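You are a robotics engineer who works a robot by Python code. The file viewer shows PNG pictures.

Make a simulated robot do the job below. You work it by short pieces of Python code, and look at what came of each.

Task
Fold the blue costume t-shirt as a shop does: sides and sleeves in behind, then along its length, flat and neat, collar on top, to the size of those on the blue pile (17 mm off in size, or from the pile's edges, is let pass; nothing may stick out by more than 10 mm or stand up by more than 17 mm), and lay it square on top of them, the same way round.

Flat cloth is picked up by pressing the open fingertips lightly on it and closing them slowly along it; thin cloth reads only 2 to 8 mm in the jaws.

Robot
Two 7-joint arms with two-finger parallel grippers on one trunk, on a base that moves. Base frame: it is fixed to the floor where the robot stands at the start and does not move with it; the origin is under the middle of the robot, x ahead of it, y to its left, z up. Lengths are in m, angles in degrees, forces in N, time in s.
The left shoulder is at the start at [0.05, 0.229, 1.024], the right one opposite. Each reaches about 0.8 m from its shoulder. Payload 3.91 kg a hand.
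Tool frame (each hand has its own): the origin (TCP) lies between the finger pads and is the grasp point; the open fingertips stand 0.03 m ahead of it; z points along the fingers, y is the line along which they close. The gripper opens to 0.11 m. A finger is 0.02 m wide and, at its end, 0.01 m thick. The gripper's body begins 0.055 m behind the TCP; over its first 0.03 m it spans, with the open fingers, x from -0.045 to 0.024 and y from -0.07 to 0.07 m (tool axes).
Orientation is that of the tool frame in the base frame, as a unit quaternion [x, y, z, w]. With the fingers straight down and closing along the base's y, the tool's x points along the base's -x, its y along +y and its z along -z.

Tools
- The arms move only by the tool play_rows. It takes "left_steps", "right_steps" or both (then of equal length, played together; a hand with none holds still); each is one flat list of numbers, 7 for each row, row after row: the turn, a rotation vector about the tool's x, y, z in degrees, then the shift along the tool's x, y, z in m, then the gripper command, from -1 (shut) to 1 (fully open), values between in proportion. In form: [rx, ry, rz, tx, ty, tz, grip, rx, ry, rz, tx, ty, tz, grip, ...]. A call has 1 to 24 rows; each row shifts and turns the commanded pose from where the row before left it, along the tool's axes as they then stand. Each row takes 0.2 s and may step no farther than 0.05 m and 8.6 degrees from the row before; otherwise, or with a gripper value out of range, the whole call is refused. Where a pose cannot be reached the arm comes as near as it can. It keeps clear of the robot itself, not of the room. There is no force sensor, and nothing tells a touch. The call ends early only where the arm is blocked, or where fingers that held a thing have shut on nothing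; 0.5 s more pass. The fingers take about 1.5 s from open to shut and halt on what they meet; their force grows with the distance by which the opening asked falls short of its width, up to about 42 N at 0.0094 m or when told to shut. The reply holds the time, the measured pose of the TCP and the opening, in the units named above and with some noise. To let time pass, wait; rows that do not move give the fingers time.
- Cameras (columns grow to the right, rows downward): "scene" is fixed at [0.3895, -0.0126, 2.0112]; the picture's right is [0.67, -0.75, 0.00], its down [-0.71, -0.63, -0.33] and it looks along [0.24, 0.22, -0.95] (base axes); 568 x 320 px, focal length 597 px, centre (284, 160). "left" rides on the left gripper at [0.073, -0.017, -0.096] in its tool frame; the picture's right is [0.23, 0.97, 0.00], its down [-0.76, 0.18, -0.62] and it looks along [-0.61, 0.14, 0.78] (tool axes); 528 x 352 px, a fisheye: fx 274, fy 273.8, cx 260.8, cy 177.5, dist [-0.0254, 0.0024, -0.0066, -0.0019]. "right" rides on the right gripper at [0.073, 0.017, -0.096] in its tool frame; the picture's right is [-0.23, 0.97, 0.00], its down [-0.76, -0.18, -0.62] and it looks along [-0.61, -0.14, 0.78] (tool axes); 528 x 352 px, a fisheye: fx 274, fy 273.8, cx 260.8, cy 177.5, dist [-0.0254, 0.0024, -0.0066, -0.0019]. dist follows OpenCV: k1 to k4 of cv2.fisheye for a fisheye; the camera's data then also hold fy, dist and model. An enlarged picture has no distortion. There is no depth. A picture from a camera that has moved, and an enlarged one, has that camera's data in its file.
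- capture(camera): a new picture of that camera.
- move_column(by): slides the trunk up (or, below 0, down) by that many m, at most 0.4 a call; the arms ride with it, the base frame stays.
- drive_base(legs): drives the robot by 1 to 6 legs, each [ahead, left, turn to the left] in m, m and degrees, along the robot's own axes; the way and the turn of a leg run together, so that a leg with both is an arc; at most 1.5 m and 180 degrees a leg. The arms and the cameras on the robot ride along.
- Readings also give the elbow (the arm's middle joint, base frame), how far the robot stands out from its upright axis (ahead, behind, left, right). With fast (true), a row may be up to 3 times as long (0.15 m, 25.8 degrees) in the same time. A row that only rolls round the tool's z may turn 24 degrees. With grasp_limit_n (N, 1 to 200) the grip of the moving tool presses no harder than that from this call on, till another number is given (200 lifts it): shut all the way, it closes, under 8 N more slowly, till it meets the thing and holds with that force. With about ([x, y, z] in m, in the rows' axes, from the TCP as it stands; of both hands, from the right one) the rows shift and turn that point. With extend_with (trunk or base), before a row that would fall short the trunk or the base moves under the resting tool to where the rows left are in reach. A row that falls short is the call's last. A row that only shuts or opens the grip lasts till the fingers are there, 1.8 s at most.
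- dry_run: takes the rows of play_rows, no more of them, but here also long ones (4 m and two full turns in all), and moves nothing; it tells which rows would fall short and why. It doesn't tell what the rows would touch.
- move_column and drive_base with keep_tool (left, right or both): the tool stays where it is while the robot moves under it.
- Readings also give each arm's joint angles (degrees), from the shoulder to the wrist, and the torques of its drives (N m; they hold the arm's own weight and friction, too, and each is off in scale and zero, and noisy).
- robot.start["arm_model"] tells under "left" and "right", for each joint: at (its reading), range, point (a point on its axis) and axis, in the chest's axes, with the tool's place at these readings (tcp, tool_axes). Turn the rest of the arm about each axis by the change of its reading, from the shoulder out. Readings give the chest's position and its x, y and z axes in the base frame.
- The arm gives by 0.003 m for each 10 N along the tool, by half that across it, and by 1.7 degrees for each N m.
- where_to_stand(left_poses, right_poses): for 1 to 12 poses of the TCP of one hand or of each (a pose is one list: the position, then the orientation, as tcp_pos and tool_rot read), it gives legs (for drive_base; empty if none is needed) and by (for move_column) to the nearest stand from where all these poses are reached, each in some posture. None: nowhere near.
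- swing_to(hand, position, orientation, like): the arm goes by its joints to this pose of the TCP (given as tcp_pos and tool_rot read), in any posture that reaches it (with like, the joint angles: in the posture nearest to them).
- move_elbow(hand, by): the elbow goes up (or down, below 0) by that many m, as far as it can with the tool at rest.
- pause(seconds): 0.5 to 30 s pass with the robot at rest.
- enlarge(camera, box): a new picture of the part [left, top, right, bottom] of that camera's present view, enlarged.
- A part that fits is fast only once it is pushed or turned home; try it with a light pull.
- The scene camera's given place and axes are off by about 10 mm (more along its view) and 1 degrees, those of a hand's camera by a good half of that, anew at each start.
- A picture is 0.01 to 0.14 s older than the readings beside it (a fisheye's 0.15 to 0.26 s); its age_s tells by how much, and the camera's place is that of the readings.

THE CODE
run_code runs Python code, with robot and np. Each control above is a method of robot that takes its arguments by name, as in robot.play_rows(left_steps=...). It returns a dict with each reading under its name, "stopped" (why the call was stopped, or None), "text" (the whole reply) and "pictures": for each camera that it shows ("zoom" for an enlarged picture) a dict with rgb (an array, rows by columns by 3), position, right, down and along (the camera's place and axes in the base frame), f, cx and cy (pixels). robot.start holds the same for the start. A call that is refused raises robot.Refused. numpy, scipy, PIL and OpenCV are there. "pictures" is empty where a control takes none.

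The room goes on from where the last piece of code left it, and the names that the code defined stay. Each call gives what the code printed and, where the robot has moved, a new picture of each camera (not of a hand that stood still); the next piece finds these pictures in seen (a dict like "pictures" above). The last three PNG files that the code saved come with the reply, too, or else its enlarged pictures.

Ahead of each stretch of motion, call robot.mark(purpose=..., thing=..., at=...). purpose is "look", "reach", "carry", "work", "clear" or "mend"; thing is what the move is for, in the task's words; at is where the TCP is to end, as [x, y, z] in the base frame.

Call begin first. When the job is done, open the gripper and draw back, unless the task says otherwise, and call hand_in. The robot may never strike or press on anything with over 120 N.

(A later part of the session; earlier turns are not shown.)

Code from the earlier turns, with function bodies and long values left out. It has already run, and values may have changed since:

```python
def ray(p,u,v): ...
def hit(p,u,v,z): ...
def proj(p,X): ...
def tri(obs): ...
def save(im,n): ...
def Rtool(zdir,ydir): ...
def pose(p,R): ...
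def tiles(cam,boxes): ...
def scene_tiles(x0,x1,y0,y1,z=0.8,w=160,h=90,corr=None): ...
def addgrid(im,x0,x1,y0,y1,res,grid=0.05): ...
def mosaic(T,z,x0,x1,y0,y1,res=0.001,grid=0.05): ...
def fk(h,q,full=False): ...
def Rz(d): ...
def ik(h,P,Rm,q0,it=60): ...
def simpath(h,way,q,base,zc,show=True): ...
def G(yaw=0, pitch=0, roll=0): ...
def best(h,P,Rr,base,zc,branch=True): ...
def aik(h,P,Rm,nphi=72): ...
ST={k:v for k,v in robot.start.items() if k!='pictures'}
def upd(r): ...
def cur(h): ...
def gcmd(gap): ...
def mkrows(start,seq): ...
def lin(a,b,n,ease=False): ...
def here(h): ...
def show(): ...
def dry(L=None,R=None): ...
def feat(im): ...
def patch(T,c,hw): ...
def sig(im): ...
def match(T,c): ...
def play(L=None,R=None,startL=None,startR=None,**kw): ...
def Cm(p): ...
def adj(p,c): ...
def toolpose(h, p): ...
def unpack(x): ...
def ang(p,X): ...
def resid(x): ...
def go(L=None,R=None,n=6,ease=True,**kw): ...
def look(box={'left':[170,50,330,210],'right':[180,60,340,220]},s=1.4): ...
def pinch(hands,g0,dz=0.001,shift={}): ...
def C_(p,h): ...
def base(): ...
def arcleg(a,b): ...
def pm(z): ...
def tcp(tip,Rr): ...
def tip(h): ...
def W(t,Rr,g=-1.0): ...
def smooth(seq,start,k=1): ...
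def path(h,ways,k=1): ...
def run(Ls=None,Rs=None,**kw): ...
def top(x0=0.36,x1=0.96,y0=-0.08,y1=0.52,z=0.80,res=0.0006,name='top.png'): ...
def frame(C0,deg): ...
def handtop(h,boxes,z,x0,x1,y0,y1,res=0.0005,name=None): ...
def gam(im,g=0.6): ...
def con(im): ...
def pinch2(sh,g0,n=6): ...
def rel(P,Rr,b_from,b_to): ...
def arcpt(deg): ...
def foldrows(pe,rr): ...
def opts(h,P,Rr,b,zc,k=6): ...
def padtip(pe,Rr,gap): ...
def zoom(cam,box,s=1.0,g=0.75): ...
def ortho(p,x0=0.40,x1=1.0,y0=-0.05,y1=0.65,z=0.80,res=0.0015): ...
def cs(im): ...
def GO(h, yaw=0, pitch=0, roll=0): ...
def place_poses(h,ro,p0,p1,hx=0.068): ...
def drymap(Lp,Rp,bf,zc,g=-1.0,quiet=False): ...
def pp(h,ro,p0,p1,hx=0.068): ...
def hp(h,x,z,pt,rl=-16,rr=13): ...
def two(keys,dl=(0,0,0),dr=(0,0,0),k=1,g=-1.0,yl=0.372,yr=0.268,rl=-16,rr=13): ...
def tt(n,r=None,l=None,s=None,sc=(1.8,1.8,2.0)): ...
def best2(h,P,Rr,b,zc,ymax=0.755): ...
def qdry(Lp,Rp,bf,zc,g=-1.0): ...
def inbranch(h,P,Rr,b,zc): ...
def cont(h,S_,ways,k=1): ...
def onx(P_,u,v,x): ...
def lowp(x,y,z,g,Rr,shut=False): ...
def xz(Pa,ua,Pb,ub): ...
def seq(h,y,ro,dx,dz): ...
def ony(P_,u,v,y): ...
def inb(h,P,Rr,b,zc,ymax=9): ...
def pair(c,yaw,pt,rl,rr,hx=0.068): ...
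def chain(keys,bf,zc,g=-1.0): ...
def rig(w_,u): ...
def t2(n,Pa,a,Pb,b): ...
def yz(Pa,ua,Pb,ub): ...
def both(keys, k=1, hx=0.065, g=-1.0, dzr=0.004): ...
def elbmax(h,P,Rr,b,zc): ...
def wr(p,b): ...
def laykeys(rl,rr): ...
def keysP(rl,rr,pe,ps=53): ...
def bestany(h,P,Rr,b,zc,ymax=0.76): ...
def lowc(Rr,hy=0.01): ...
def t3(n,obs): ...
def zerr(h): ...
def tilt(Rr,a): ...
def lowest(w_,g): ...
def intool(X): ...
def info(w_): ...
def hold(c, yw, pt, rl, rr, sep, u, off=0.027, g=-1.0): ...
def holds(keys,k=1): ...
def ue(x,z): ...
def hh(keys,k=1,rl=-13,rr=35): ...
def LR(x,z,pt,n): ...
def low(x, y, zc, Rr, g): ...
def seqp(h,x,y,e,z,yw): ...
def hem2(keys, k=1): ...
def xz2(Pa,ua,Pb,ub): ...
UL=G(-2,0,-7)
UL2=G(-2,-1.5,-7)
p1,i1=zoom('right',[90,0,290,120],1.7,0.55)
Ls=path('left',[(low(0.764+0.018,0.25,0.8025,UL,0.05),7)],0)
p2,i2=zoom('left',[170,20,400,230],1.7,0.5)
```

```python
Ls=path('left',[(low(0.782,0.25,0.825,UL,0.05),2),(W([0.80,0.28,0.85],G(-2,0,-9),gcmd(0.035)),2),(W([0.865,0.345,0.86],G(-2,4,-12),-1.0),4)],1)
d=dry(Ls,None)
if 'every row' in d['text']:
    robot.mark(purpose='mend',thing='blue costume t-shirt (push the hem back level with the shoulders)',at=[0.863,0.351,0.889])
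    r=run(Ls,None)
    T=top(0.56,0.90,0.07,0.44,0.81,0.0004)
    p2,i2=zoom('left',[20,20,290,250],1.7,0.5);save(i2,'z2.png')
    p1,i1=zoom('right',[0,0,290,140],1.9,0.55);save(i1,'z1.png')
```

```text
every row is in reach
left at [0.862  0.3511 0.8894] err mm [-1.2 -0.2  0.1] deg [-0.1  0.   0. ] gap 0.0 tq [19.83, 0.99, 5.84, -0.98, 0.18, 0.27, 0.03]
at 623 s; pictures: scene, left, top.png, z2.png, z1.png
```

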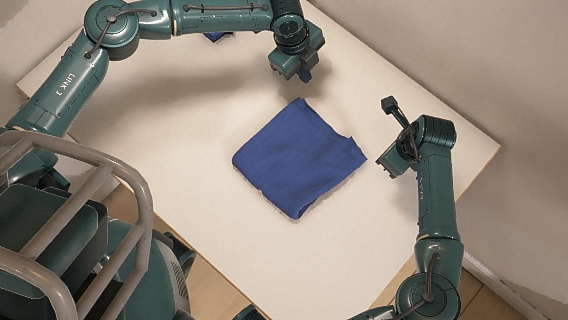

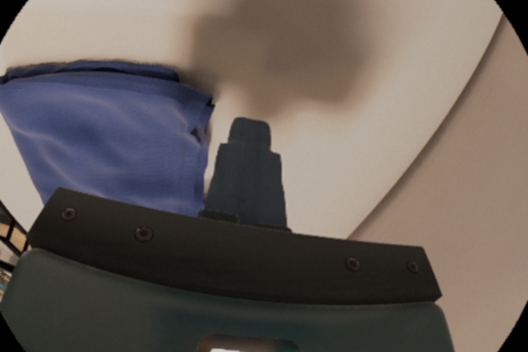

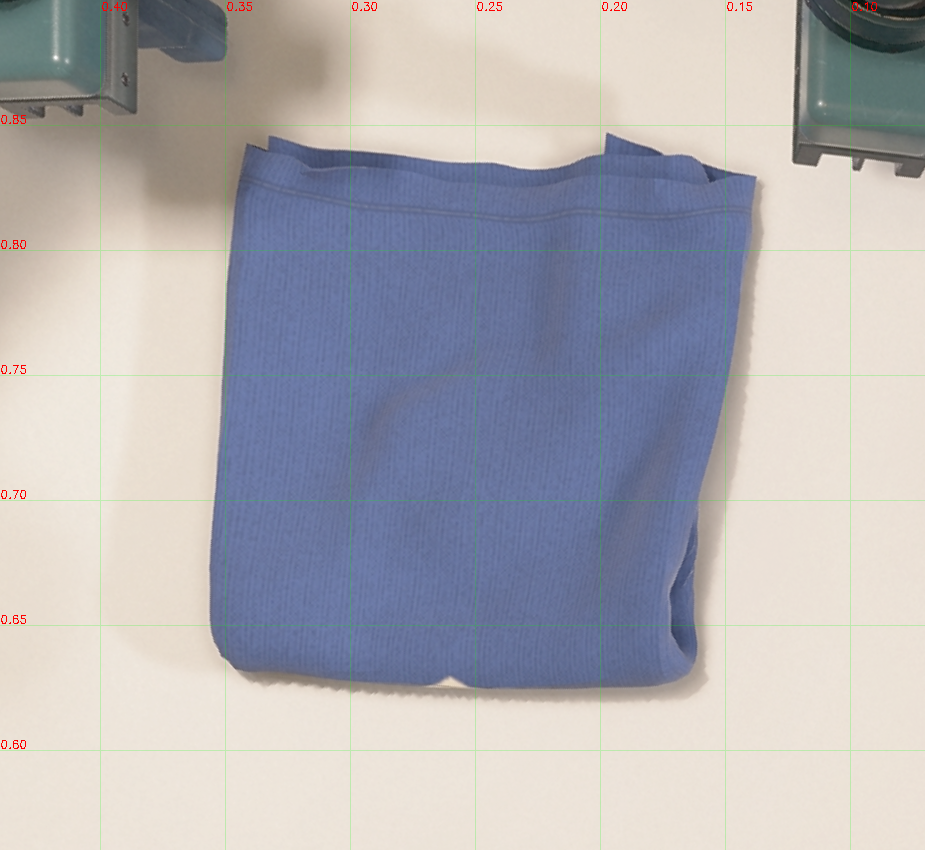

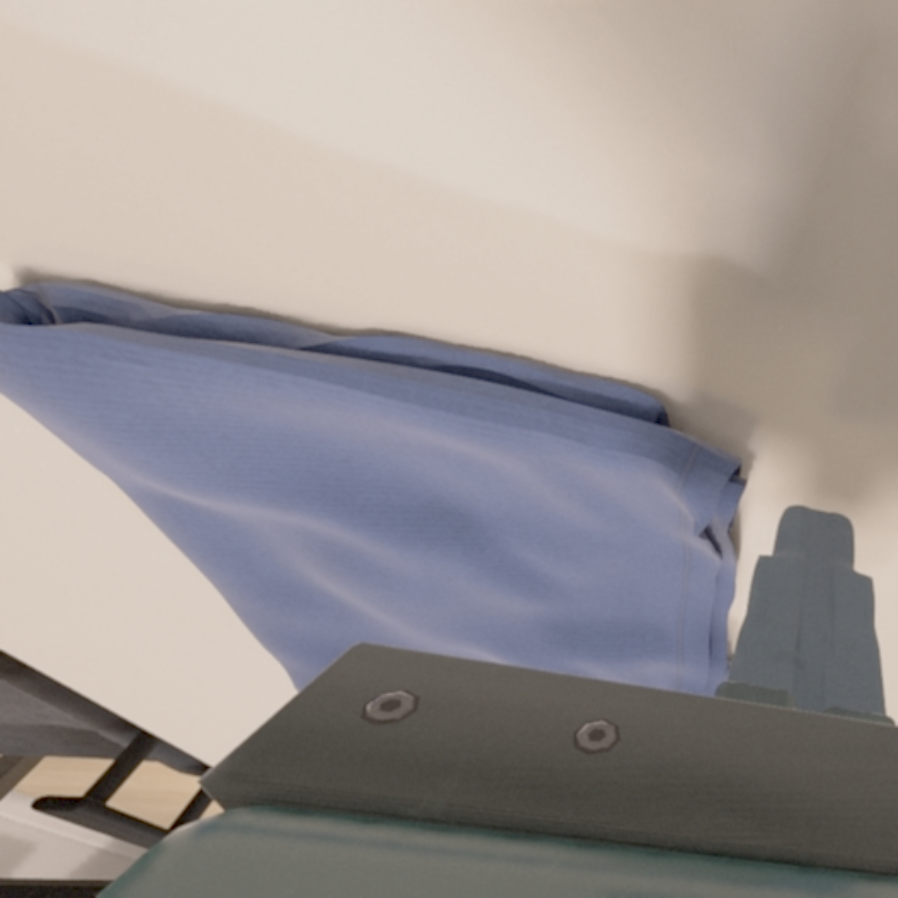

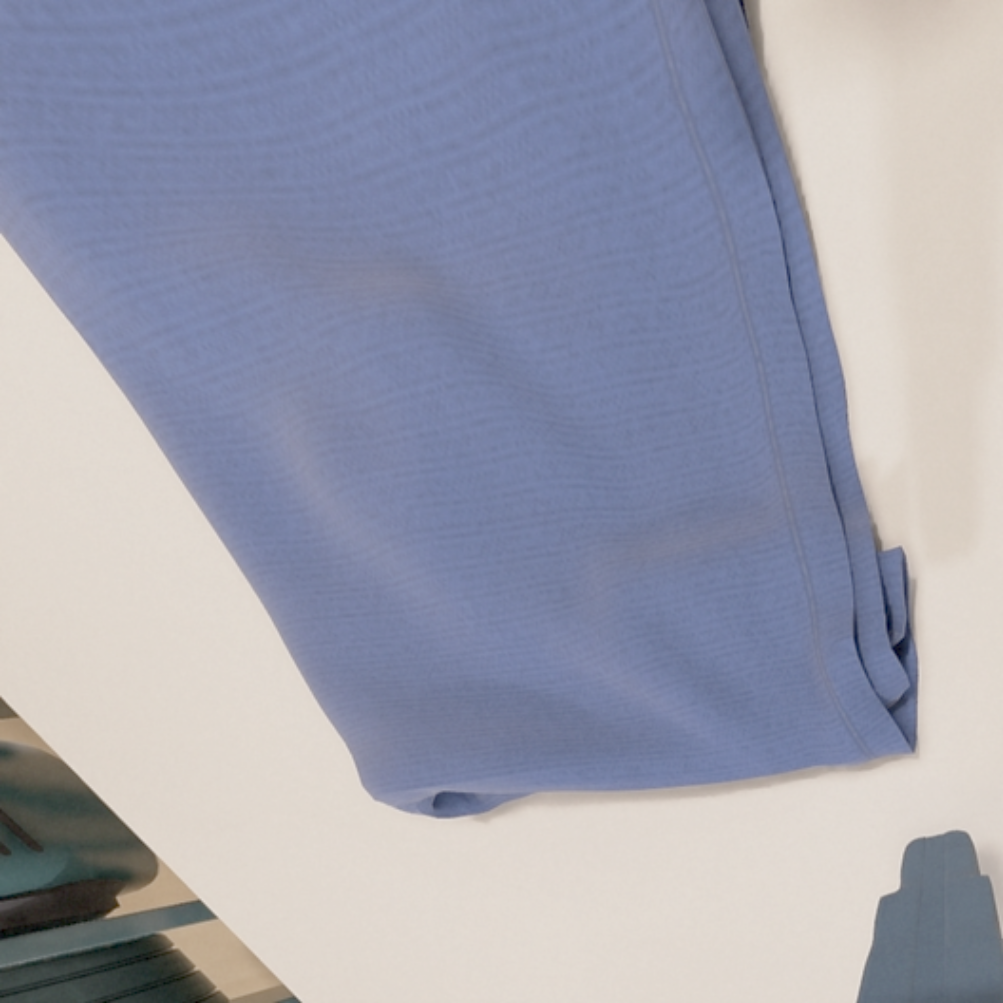

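```python
p1,i1=zoom('right',[175,0,265,85],1.7,0.5);save(i1,'z1.png')
p3,i3=zoom('scene',[325,120,380,175],2.6,0.5);save(i3,'z3.png')
p2,i2=zoom('left',[165,70,245,220],1.7,0.5);save(i2,'z2.png')
PR,PL,PS=C_(p1,'right'),C_(p2,'left'),C_(p3,'scene');print(i1.shape,i3.shape)
```

```text
(898, 898, 3) (832, 1477, 3)
at 623 s; pictures: z1.png, z3.png, z2.png
```

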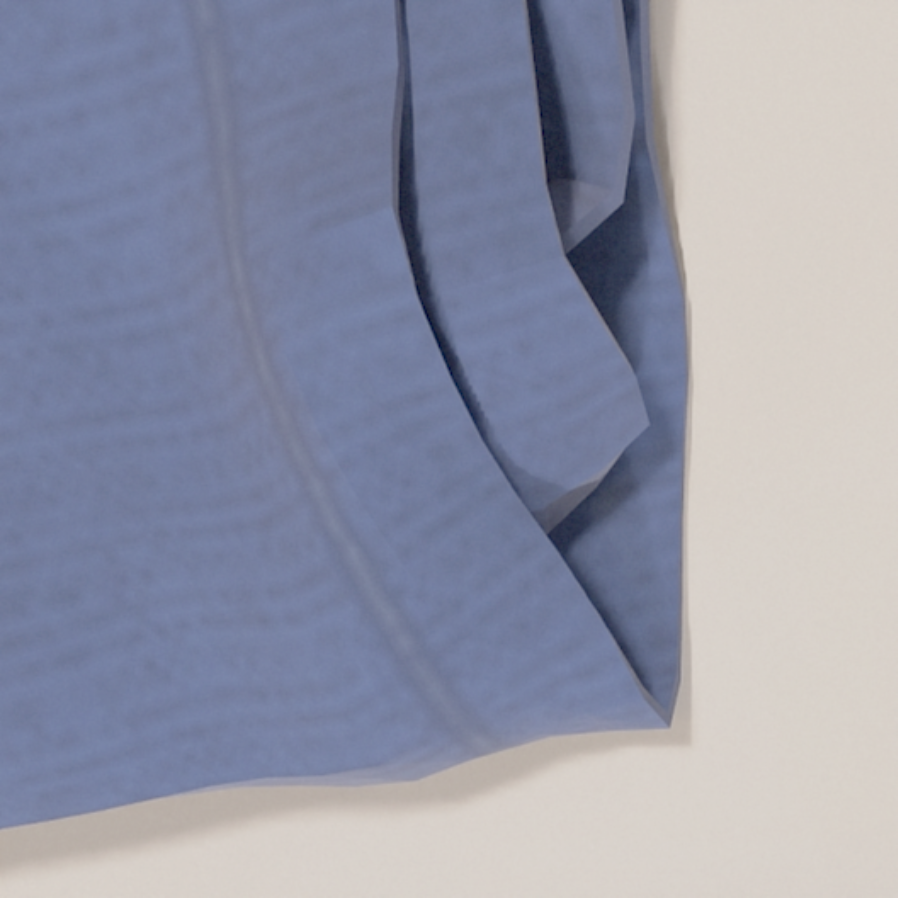

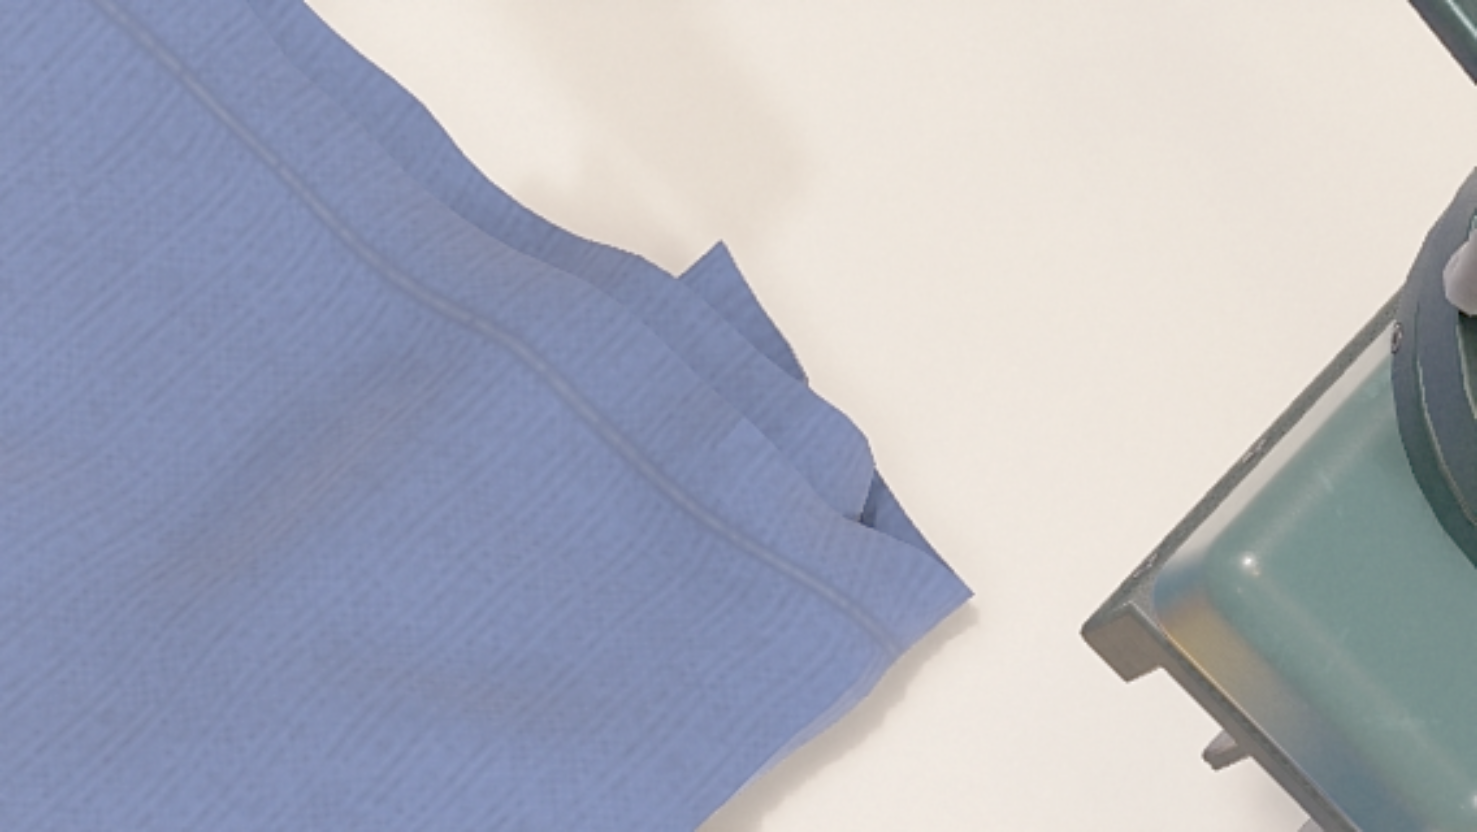

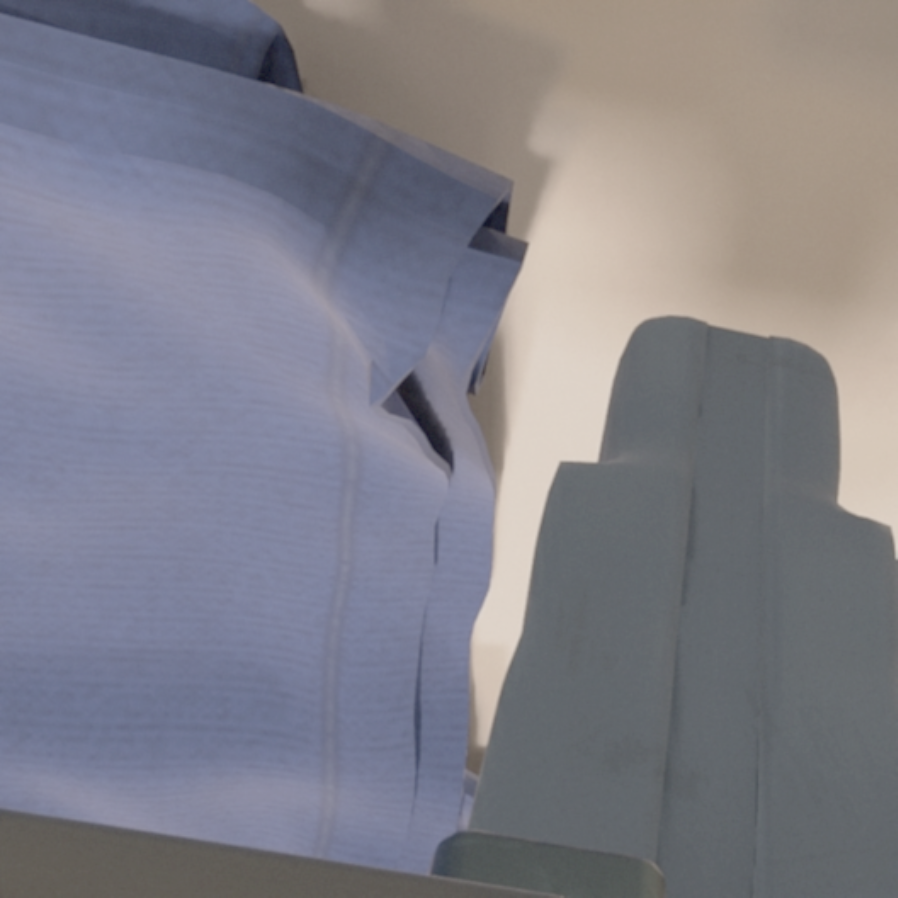

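```python
p1b,i1b=zoom('right',[185,0,275,40],1.7,0.5);save(i1b,'z1.png');PRb=C_(p1b,'right')
t3('outer corner',[(PR,(670,727),1.7),(PS,(973,594),2.6)])
t3('B corner',[(PR,(648,425),1.7),(PS,(872,455),2.6)])
for z in (0.80,0.805,0.81): print(z,hit(PS,721/2.6,240/2.6,z).round(4),hit(PS,678/2.6,278/2.6,z).round(4),hit(PS,808/2.6,382/2.6,z).round(4))
pf=C_(robot.capture(camera='right')['pictures']['right'],'right')
```

```text
outer corner [0.8312 0.1376 0.8059] [array([-2.1, -4.2]), array([1.6, 0.8])]
B corner [0.8364 0.1603 0.8095] [array([-2.4, -8.5]), array([2.2, 1.9])]
0.8 [0.8509 0.1994 0.8   ] [0.8424 0.2003 0.8   ] [0.8424 0.1764 0.8   ]
0.805 [0.849  0.1985 0.805 ] [0.8405 0.1994 0.805 ] [0.8406 0.1757 0.805 ]
0.81 [0.8472 0.1977 0.81  ] [0.8387 0.1985 0.81  ] [0.8387 0.1749 0.81  ]
at 623 s; pictures: z1.png
```

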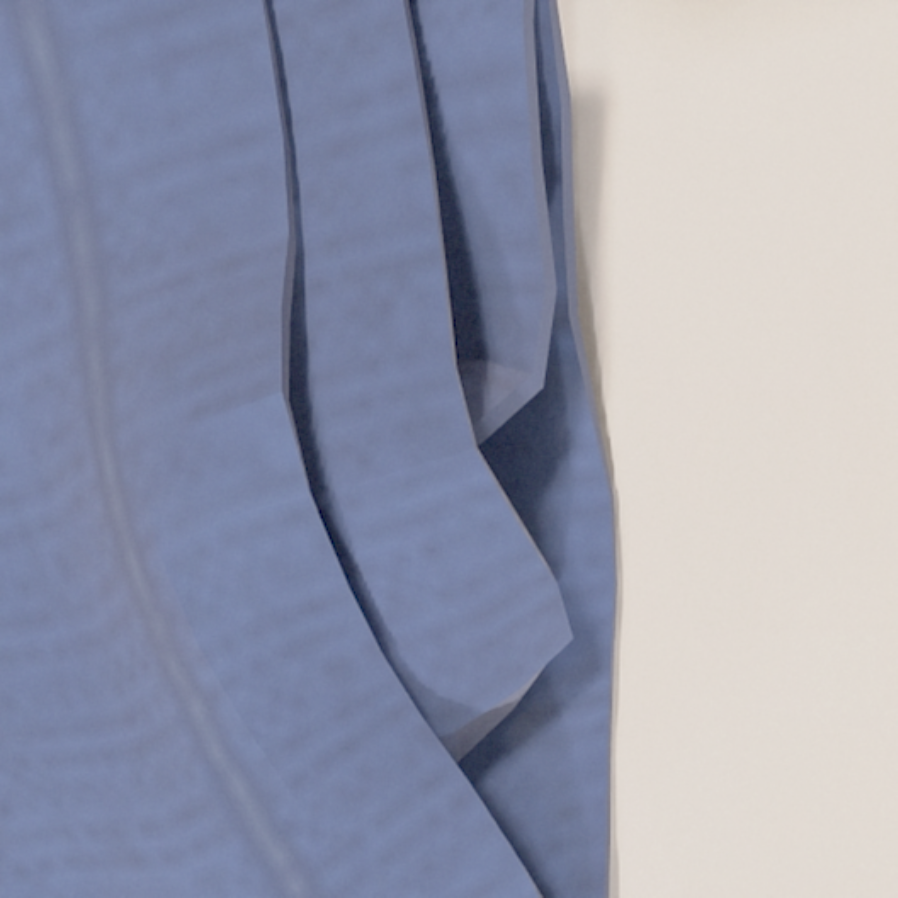

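```python
PNL=G(-2,0,-22);PFR=G(-2,0,0)
Ls=path('left',[(low(0.805,0.325,0.845,PNL,0.0),4),(low(0.798,0.322,0.82,PNL,0.0),2),(low(0.798,0.322,0.804,PNL,0.0),2)],1)
Rs=path('right',[(low(0.857,0.175,0.845,G(-2,0,3),0.014),4),(low(0.858,0.189,0.825,PFR,0.014),2),(low(0.858,0.189,0.816,PFR,0.014),2)],1)
Ls=[(a,b,-1.0) for a,b,c in Ls]
d=dry(Ls,Rs)
if 'every row' in d['text']:
    robot.mark(purpose='mend',thing='blue costume t-shirt (draw the right flap back in)',at=[0.858,0.189,0.832])
    r=run(Ls,Rs)
    p1,i1=zoom('right',[170,40,310,180],1.7,0.5);save(i1,'z1.png')
```

```text
every row is in reach
left at [0.798  0.3332 0.8371] err mm [-0.4 -0.   1.5] deg [-0.2  0.3  0.3] gap 0.0 tq [16.05, 0.23, 6.12, -0.37, 0.15, 0.16, -0.07]
right at [0.8569 0.1888 0.8456] err mm [-1.1 -0.2 -0.4] deg [ 0.1 -0.1  0.1] gap 0.0144 tq [10.75, 0.2, 2.04, -1.31, 0.07, -0.07, -0.17]
at 625 s; pictures: scene, right, left, z1.png
```

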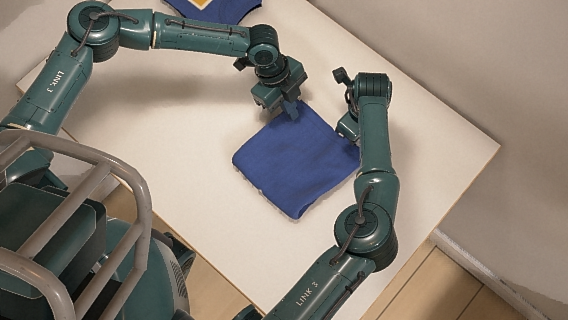

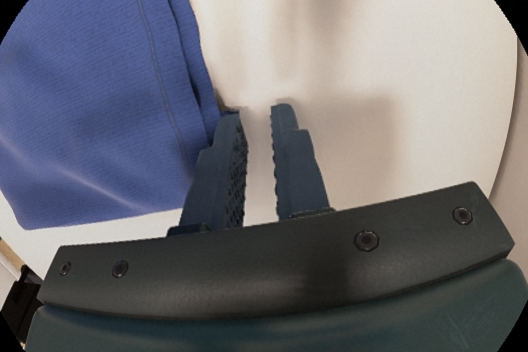

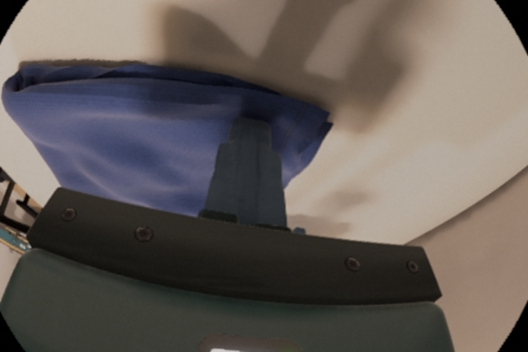

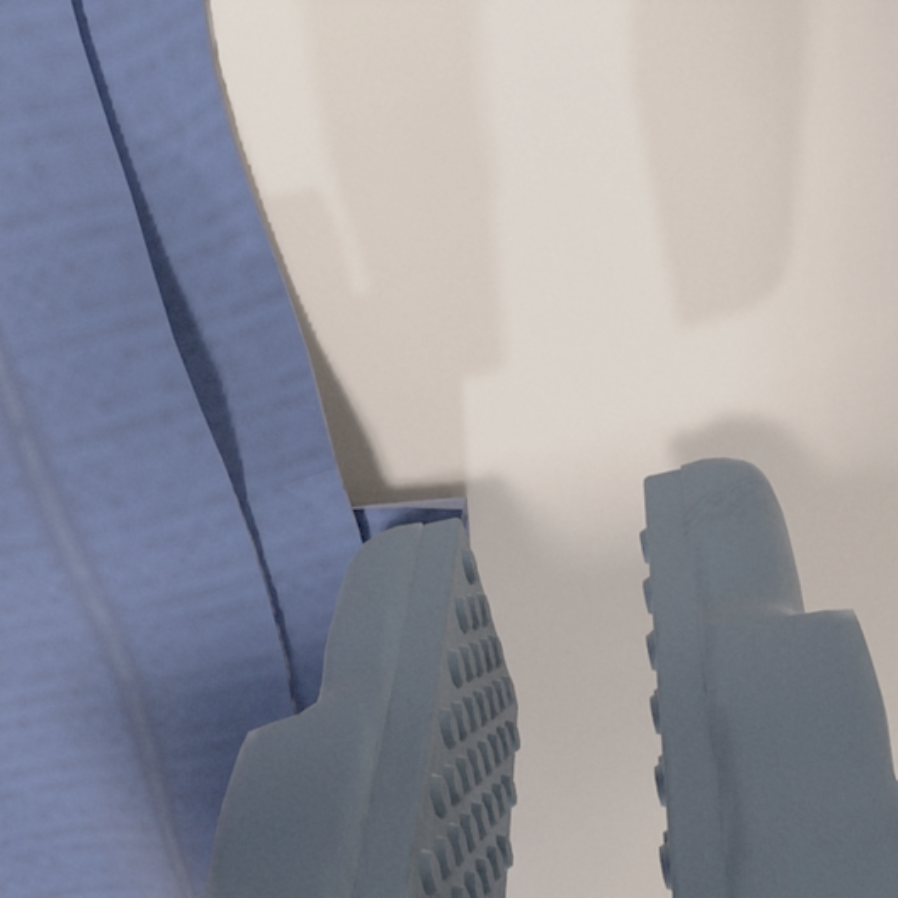

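```python
PFR=G(-2,1.5,0)
r=run(None,path('right',[(low(0.8585,0.191,0.8022,PFR,0.014),3)],0));e=zerr('right')[2]
zr=0.8022-(max(0,1.0-e)/1000 if e<0.5 else 0)
r=run(None,path('right',[(low(0.8585,0.191,zr,PFR,0.014),1),(low(0.8575,0.205,zr,PFR,0.014),5)],0))
p1,i1=zoom('right',[60,20,310,240],1.7,0.5);save(i1,'z1.png')
T=top(0.56,0.90,0.07,0.44,0.81,0.0004)
```

```text
right at [0.8574 0.1913 0.835 ] err mm [-0.3  0.3  2.4] deg [0.  0.2 0.1] gap 0.0144 tq [9.0, 0.07, 1.48, -0.77, 0.29, -0.09, -0.15]
right at [0.8563 0.2045 0.835 ] err mm [-0.4 -0.5  2.4] deg [-0.1  0.2  0.1] gap 0.0144 tq [8.13, -0.43, 1.48, -1.02, 0.42, -0.23, -0.12]
at 627 s; pictures: scene, right, z1.png, top.png
```

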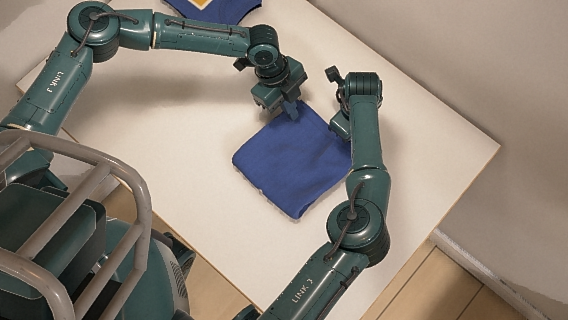

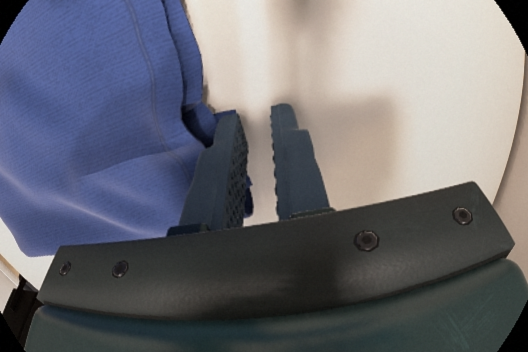

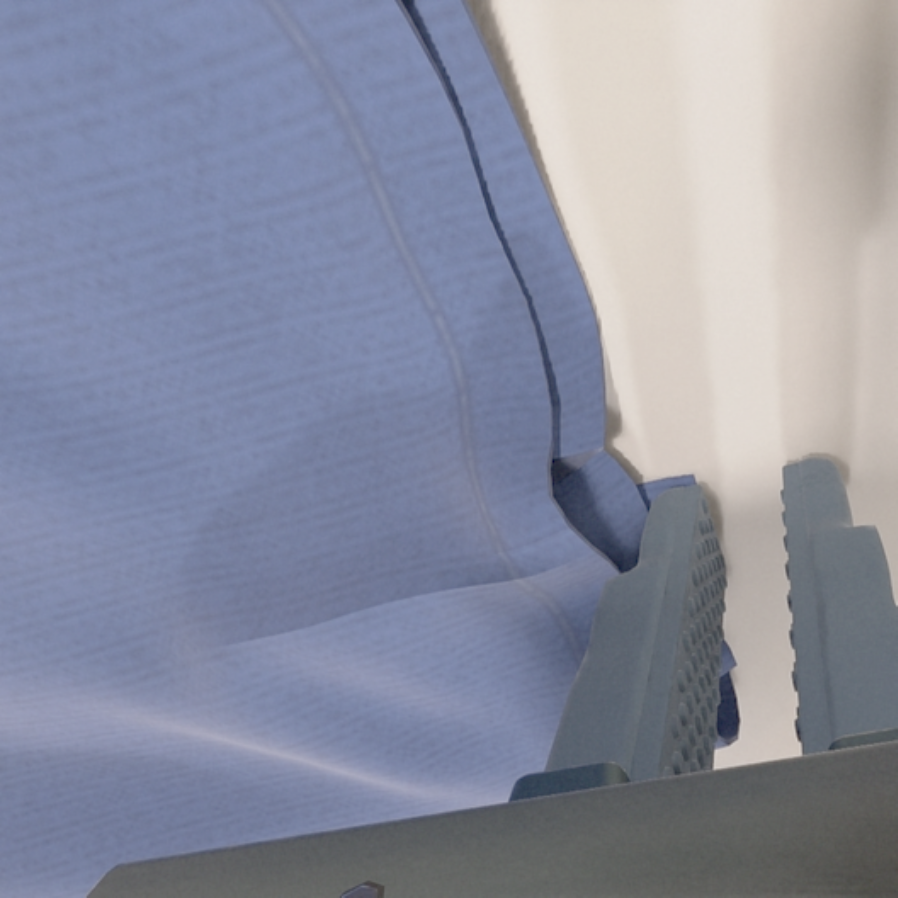

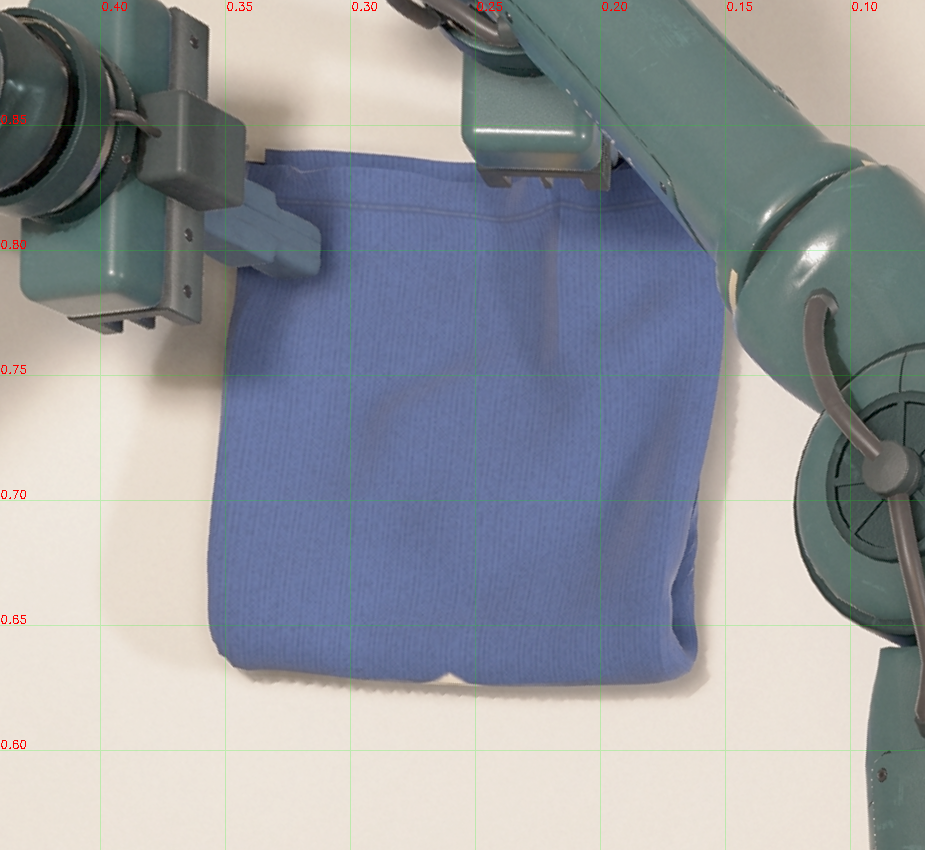

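```python
SWL=G(-2,1.5,-32);SWR=G(-2,0,32)
def edge(x,y,zc,Rr,g):
    # the lower long edge of the fingertips' end face lies at (x,y,zc)
    ex=Rr.apply([1,0,0]);s=-1 if ex[2]>0 else 1
    w=low(x,y,zc,Rr,g);off=ex*s*0.009
    return (w[0]-[off[0],off[1],0],w[1],w[2] if g>0 else -1.0)
Rs=path('right',[(low(0.8595,0.205,0.825,PFR,0.014),2),(W([0.85,0.185,0.85],G(-2,0,10),-1.0),2),(edge(0.818,0.172,0.845,SWR,0),4),(edge(0.818,0.176,0.83,SWR,0),2),(edge(0.818,0.176,0.83,SWR,0),2)],1)
Ls=path('left',[(low(0.798,0.322,0.825,PNL,0.0),2),(W([0.81,0.315,0.845],G(-2,0,-25),gcmd(0.014)),2),(edge(0.85,0.25,0.845,SWL,0.014),4),(edge(0.857,0.211,0.83,SWL,0.014),2),(edge(0.857,0.209,0.812,SWL,0.014),2)],1)
d=dry(Ls,Rs)
if 'every row' in d['text']:
    robot.mark(purpose='mend',thing='blue costume t-shirt (roll the right side fold in)',at=[0.857,0.217,0.828])
    r=run(Ls,Rs);show()
    p1,i1=zoom('right',[150,20,350,200],1.7,0.5);save(i1,'z1.png')
    p2,i2=zoom('left',[160,60,320,220],1.7,0.5);save(i2,'z2.png')
    T=top(0.56,0.90,0.07,0.44,0.81,0.0004)
```

```text
every row is in reach
left at [0.8553 0.2169 0.8428] err mm [-1.2 -0.4 -0.4] deg [-0.1  0.1 -0.1] gap 0.0141 tq [19.88, 0.42, 4.83, 0.3, 0.3, 0.42, 0.04]
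right at [0.8169 0.1685 0.8602] err mm [-0.8  0.8 -0.5] deg [-0.1  0.1  0.1] gap 0.0 tq [10.27, 0.32, 3.53, 0.27, 0.65, -0.25, -0.17]
left [0.8553, 0.2169, 0.8428] [0.694, 0.664, -0.191, 0.2] gap 0.0141 q [78.3, 2.0, -94.7, 39.1, 115.5, -60.1, -65.5] tq [19.88, 0.42, 4.83, 0.3, 0.3, 0.42, 0.04] elb [0.6108, 0.4809, 1.068]
right [0.8169, 0.1685, 0.8602] [0.691, 0.668, 0.197, -0.192] gap 0.0 q [83.9, 30.9, -101.0, 71.7, -62.8, 55.1, -58.4] tq [10.27, 0.32, 3.53, 0.27, 0.65, -0.25, -0.17] elb [0.5839, -0.11, 1.099]
base [0.2608, 0.2602, 0.1] chest [0.2584, 0.2598, 1.1328] out [0.66, 0.3, 0.3, 0.44] t 630.0
at 630 s; pictures: scene, right, left, z1.png, z2.png, top.png
```

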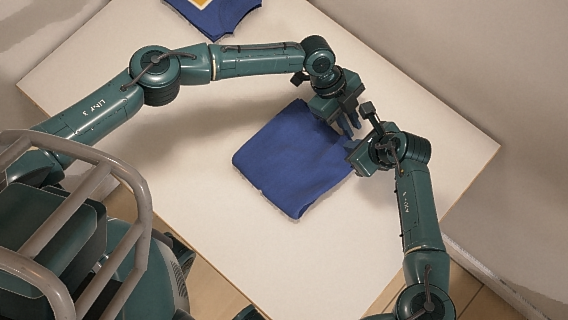

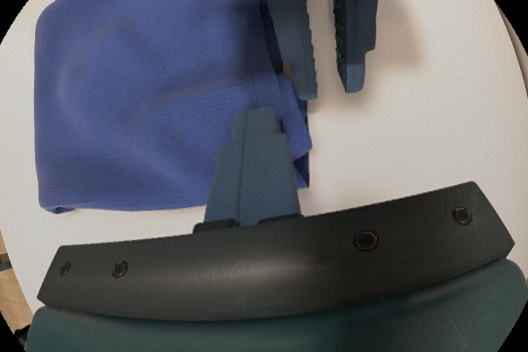

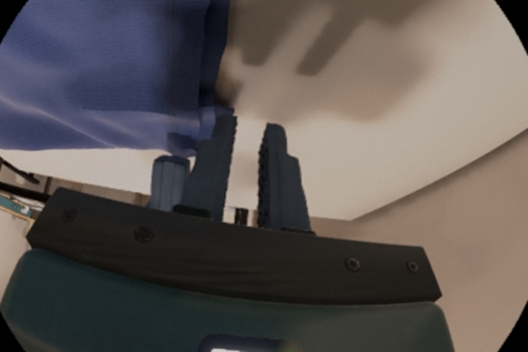

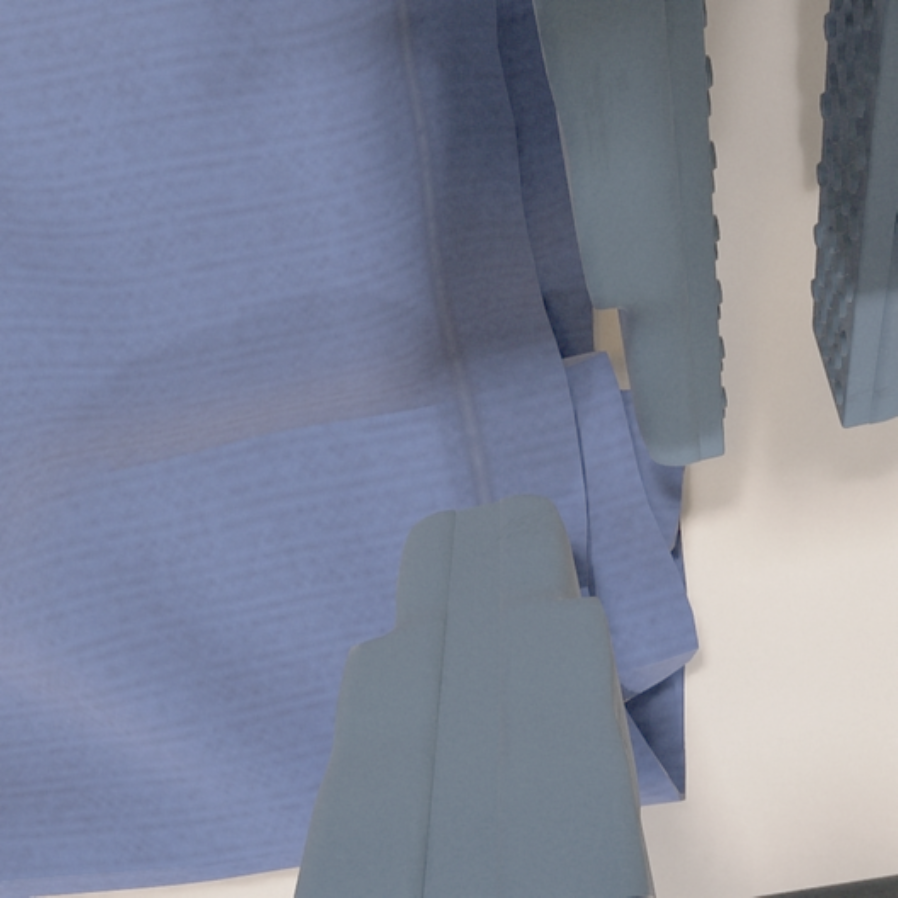

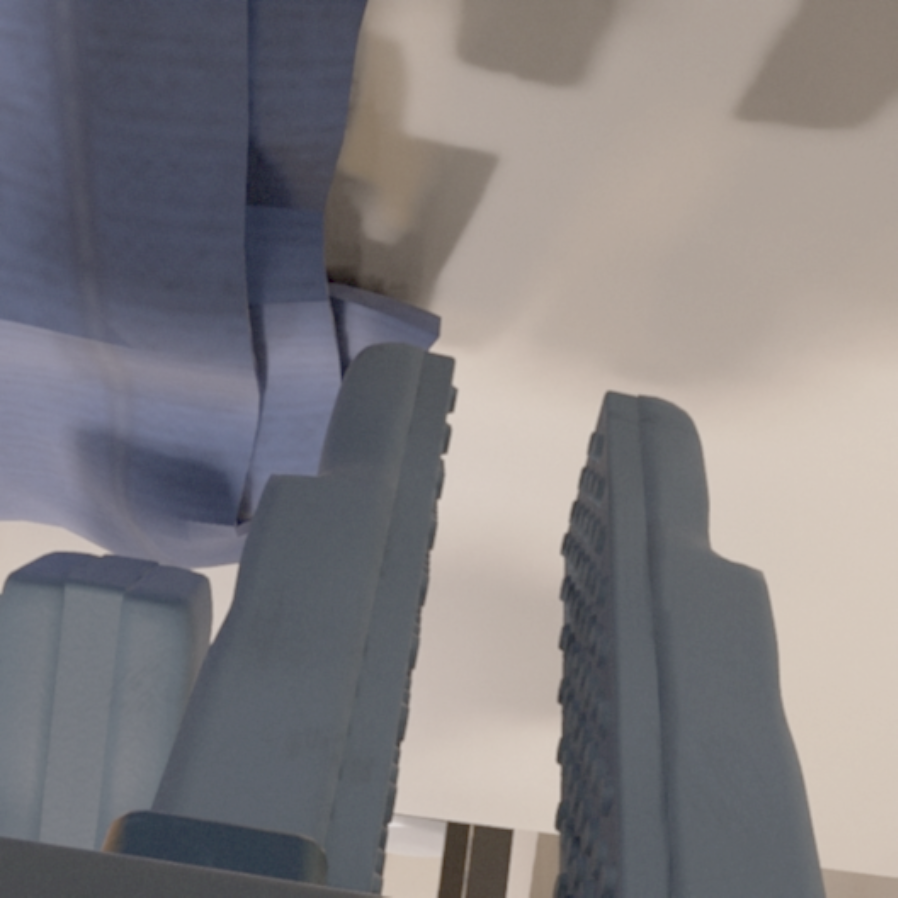

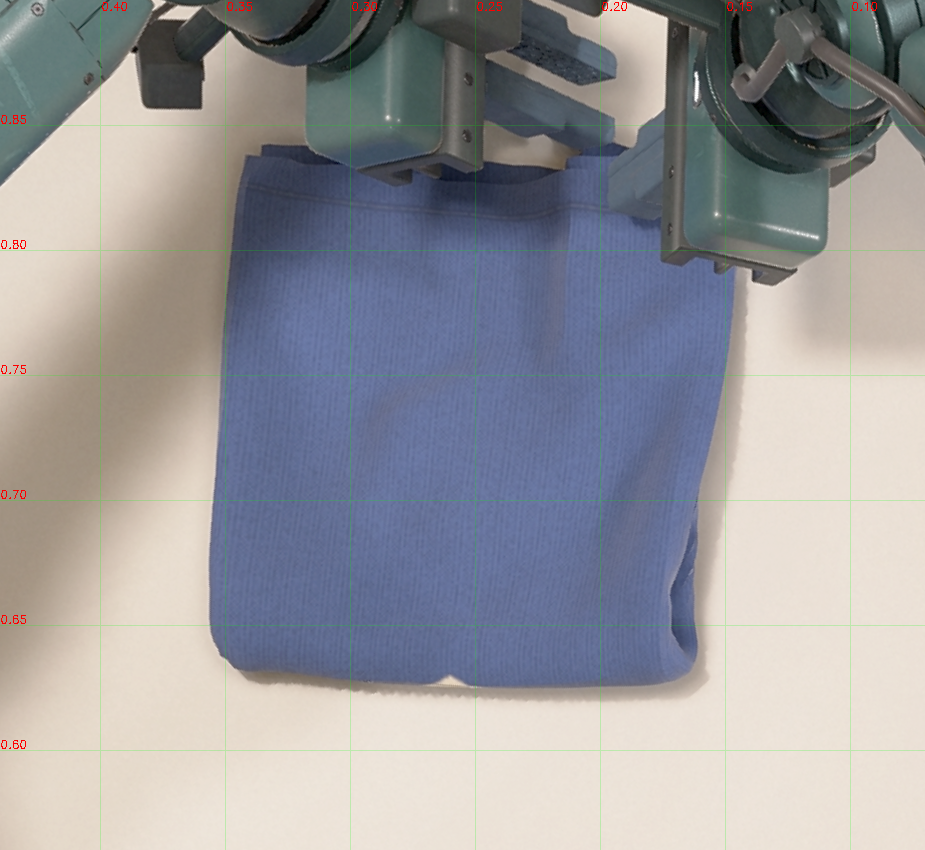

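```python
PR,PL=C_(p1,'right'),C_(p2,'left')
for z in (0.799,0.803,0.807): print(z,hit(PL,440/1.7,318/1.7,z).round(4),hit(PL,332/1.7,284/1.7,z).round(4),'R',hit(PR,626/1.7,390/1.7,z+0.004).round(4),hit(PR,685/1.7,480/1.7,z+0.004).round(4),hit(PR,685/1.7,798/1.7,z+0.004).round(4))
p,r_=cur('left');g=ST['left_finger_gap']/2
for sx in(-1,1):
    X=p+r_.apply([0.01*sx,-g,0.03]);print(X.round(4),(proj(PL,X)*1.7).round(),(proj(PR,X+[0,0,0.004])*1.7).round())
```

```text
0.799 [0.8452 0.196  0.799 ] [0.833 0.199 0.799] R [0.8397 0.209  0.803 ] [0.8457 0.1934 0.803 ] [0.8356 0.1438 0.803 ]
0.803 [0.8454 0.2022 0.803 ] [0.8337 0.205  0.803 ] R [0.8395 0.2081 0.807 ] [0.8454 0.1929 0.807 ] [0.8355 0.1445 0.807 ]
0.807 [0.8455 0.2083 0.807 ] [0.8344 0.211  0.807 ] R [0.8393 0.2072 0.811 ] [0.8451 0.1923 0.811 ] [0.8354 0.1451 0.811 ]
[0.8478 0.1927 0.8225] [433. 520.] [711. 455.]
[0.8487 0.2097 0.8119] [466. 357.] [687. 348.]
at 630 s; pictures: none, as the robot has not moved
```

```python
Ls=path('left',[(edge(0.8555,0.1995,0.81,SWL,0.014),1),(edge(0.8555,0.1995,0.7985,SWL,0.014),3)],0)
Rs=path('right',[(edge(0.817,0.170,0.825,SWR,0),1),(edge(0.817,0.170,0.8075,SWR,0),3)],0)
r=run(Ls,Rs)
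e=zerr('left')[2];zl=0.7985-(max(0,1.2-e)/1000 if e<0.7 else 0)
Ls=path('left',[(edge(0.8555,0.1995,zl,SWL,0.014),1),(edge(0.8545,0.2105,zl,SWL,0.014),4)],0)
Rs=path('right',[(edge(0.817,0.170,0.8075,SWR,0),1),(edge(0.817,0.165,0.8068,SWR,0),4)],0)
r=run(Ls,Rs)
p1,i1=zoom('right',[130,20,350,220],1.7,0.5);save(i1,'z1.png')
p2,i2=zoom('left',[120,20,320,220],1.7,0.5);save(i2,'z2.png')
```

```text
left at [0.8545 0.2074 0.8314] err mm [-0.5 -0.4  1.7] deg [-0.2  0.2 -0.2] gap 0.0144 tq [17.76, -0.39, 3.77, -0.14, 0.15, 0.22, -0.07]
right at [0.816  0.162  0.8382] err mm [-0.7  0.3 -0. ] deg [0.  0.  0.1] gap 0.0 tq [9.58, 0.08, 3.64, 0.16, 0.46, -0.24, -0.27]
left at [0.8531 0.2173 0.8315] err mm [-0.9 -1.5  1.8] deg [-0.4  0.2 -0.1] gap 0.0141 tq [18.02, 1.01, 3.48, -0.02, -0.05, 0.02, -0.05]
right at [0.8158 0.1566 0.8375] err mm [-0.9 -0.1 -0. ] deg [0.  0.  0.1] gap 0.0 tq [9.39, 0.76, 3.47, 0.08, 0.4, -0.13, -0.21]
at 633 s; pictures: scene, right, left, z1.png, z2.png
```

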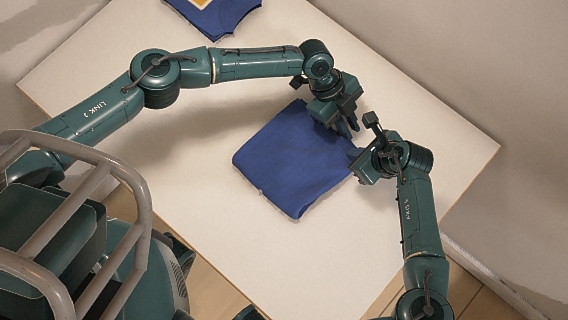

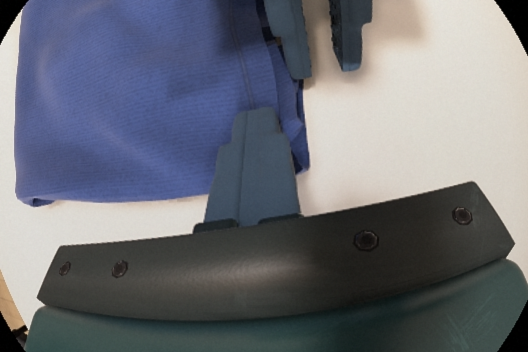

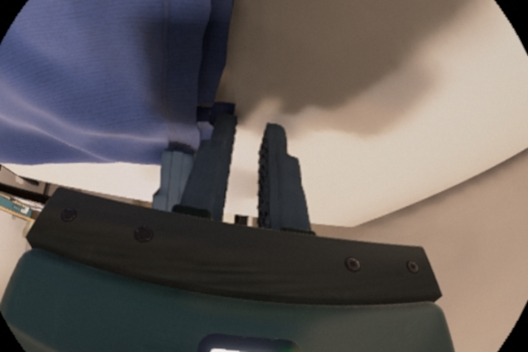

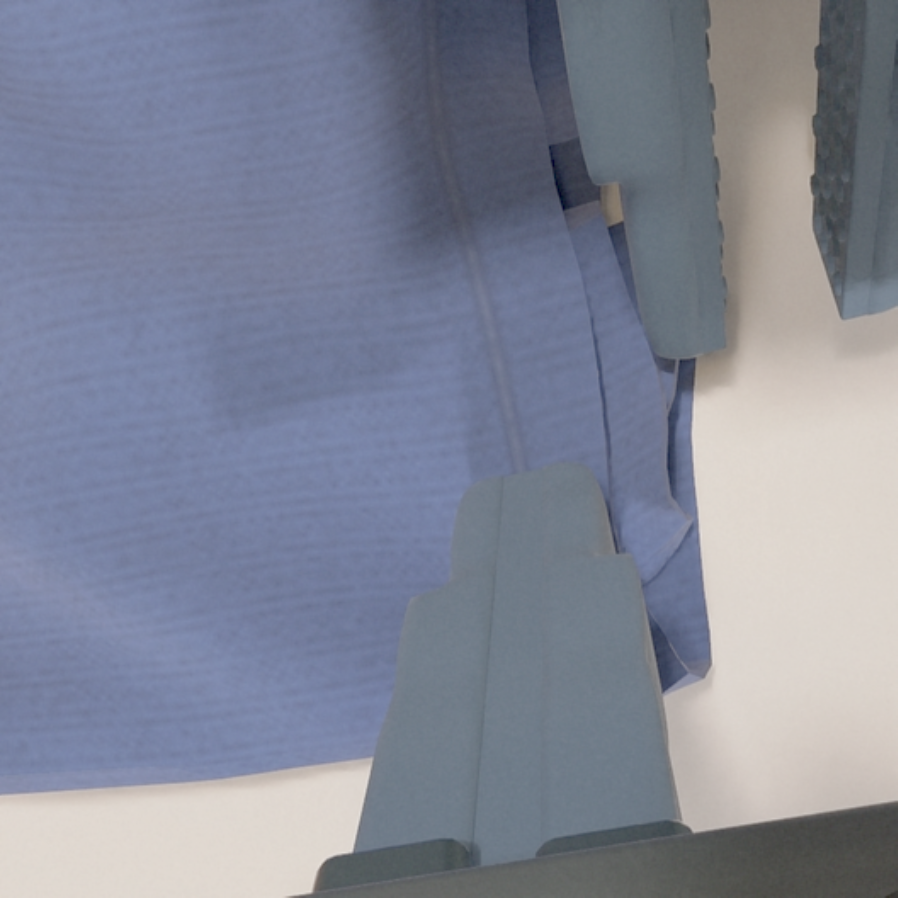

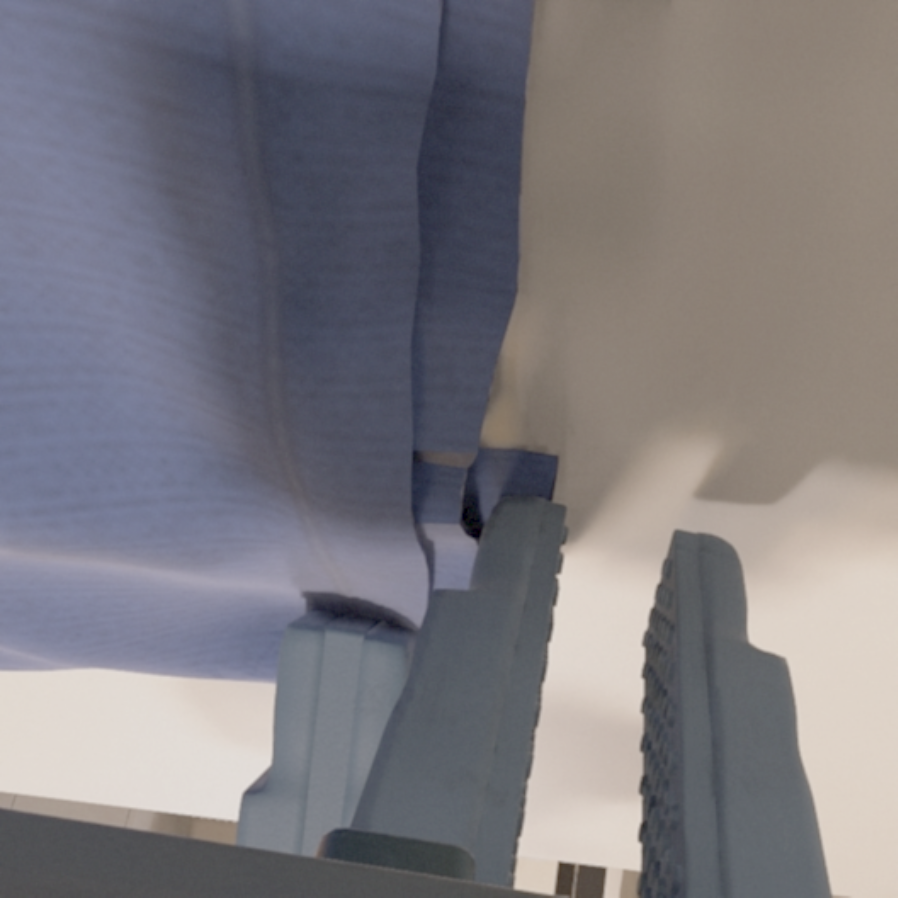

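```python
PR=C_(p1,'right')
print([hit(PR,u/1.7,v/1.7,0.811).round(4) for u,v in ((705,678),(370,760),(200,780),(0,795))])
Ls=path('left',[(edge(0.8535,0.2245,zl,SWL,0.014),5)],0)
Rs=path('right',[(edge(0.817,0.166,0.8068,SWR,0),5)],0)
r=run(Ls,Rs)
p1,i1=zoom('right',[130,10,350,220],1.7,0.5);save(i1,'z1.png')
p2,i2=zoom('left',[120,20,320,220],1.7,0.5);save(i2,'z2.png')
T=top(0.56,0.90,0.07,0.44,0.81,0.0004)
```

```text
[array([0.8347, 0.1453, 0.811 ]), array([0.7814, 0.1436, 0.811 ]), array([0.7528, 0.1461, 0.811 ]), array([0.7175, 0.1506, 0.811 ])]
left at [0.8521 0.2319 0.8313] err mm [-0.9 -0.9  1.6] deg [-0.3  0.2  0. ] gap 0.0141 tq [17.7, 0.8, 3.88, 0.17, -0.04, 0.05, -0.02]
right at [0.8155 0.1578 0.8369] err mm [-1.2  0.1 -0.6] deg [-0.1  0.   0.1] gap 0.0 tq [10.04, 0.75, 3.85, -0.17, 0.55, -0.22, -0.26]
at 634 s; pictures: scene, left, z1.png, z2.png, top.png
```

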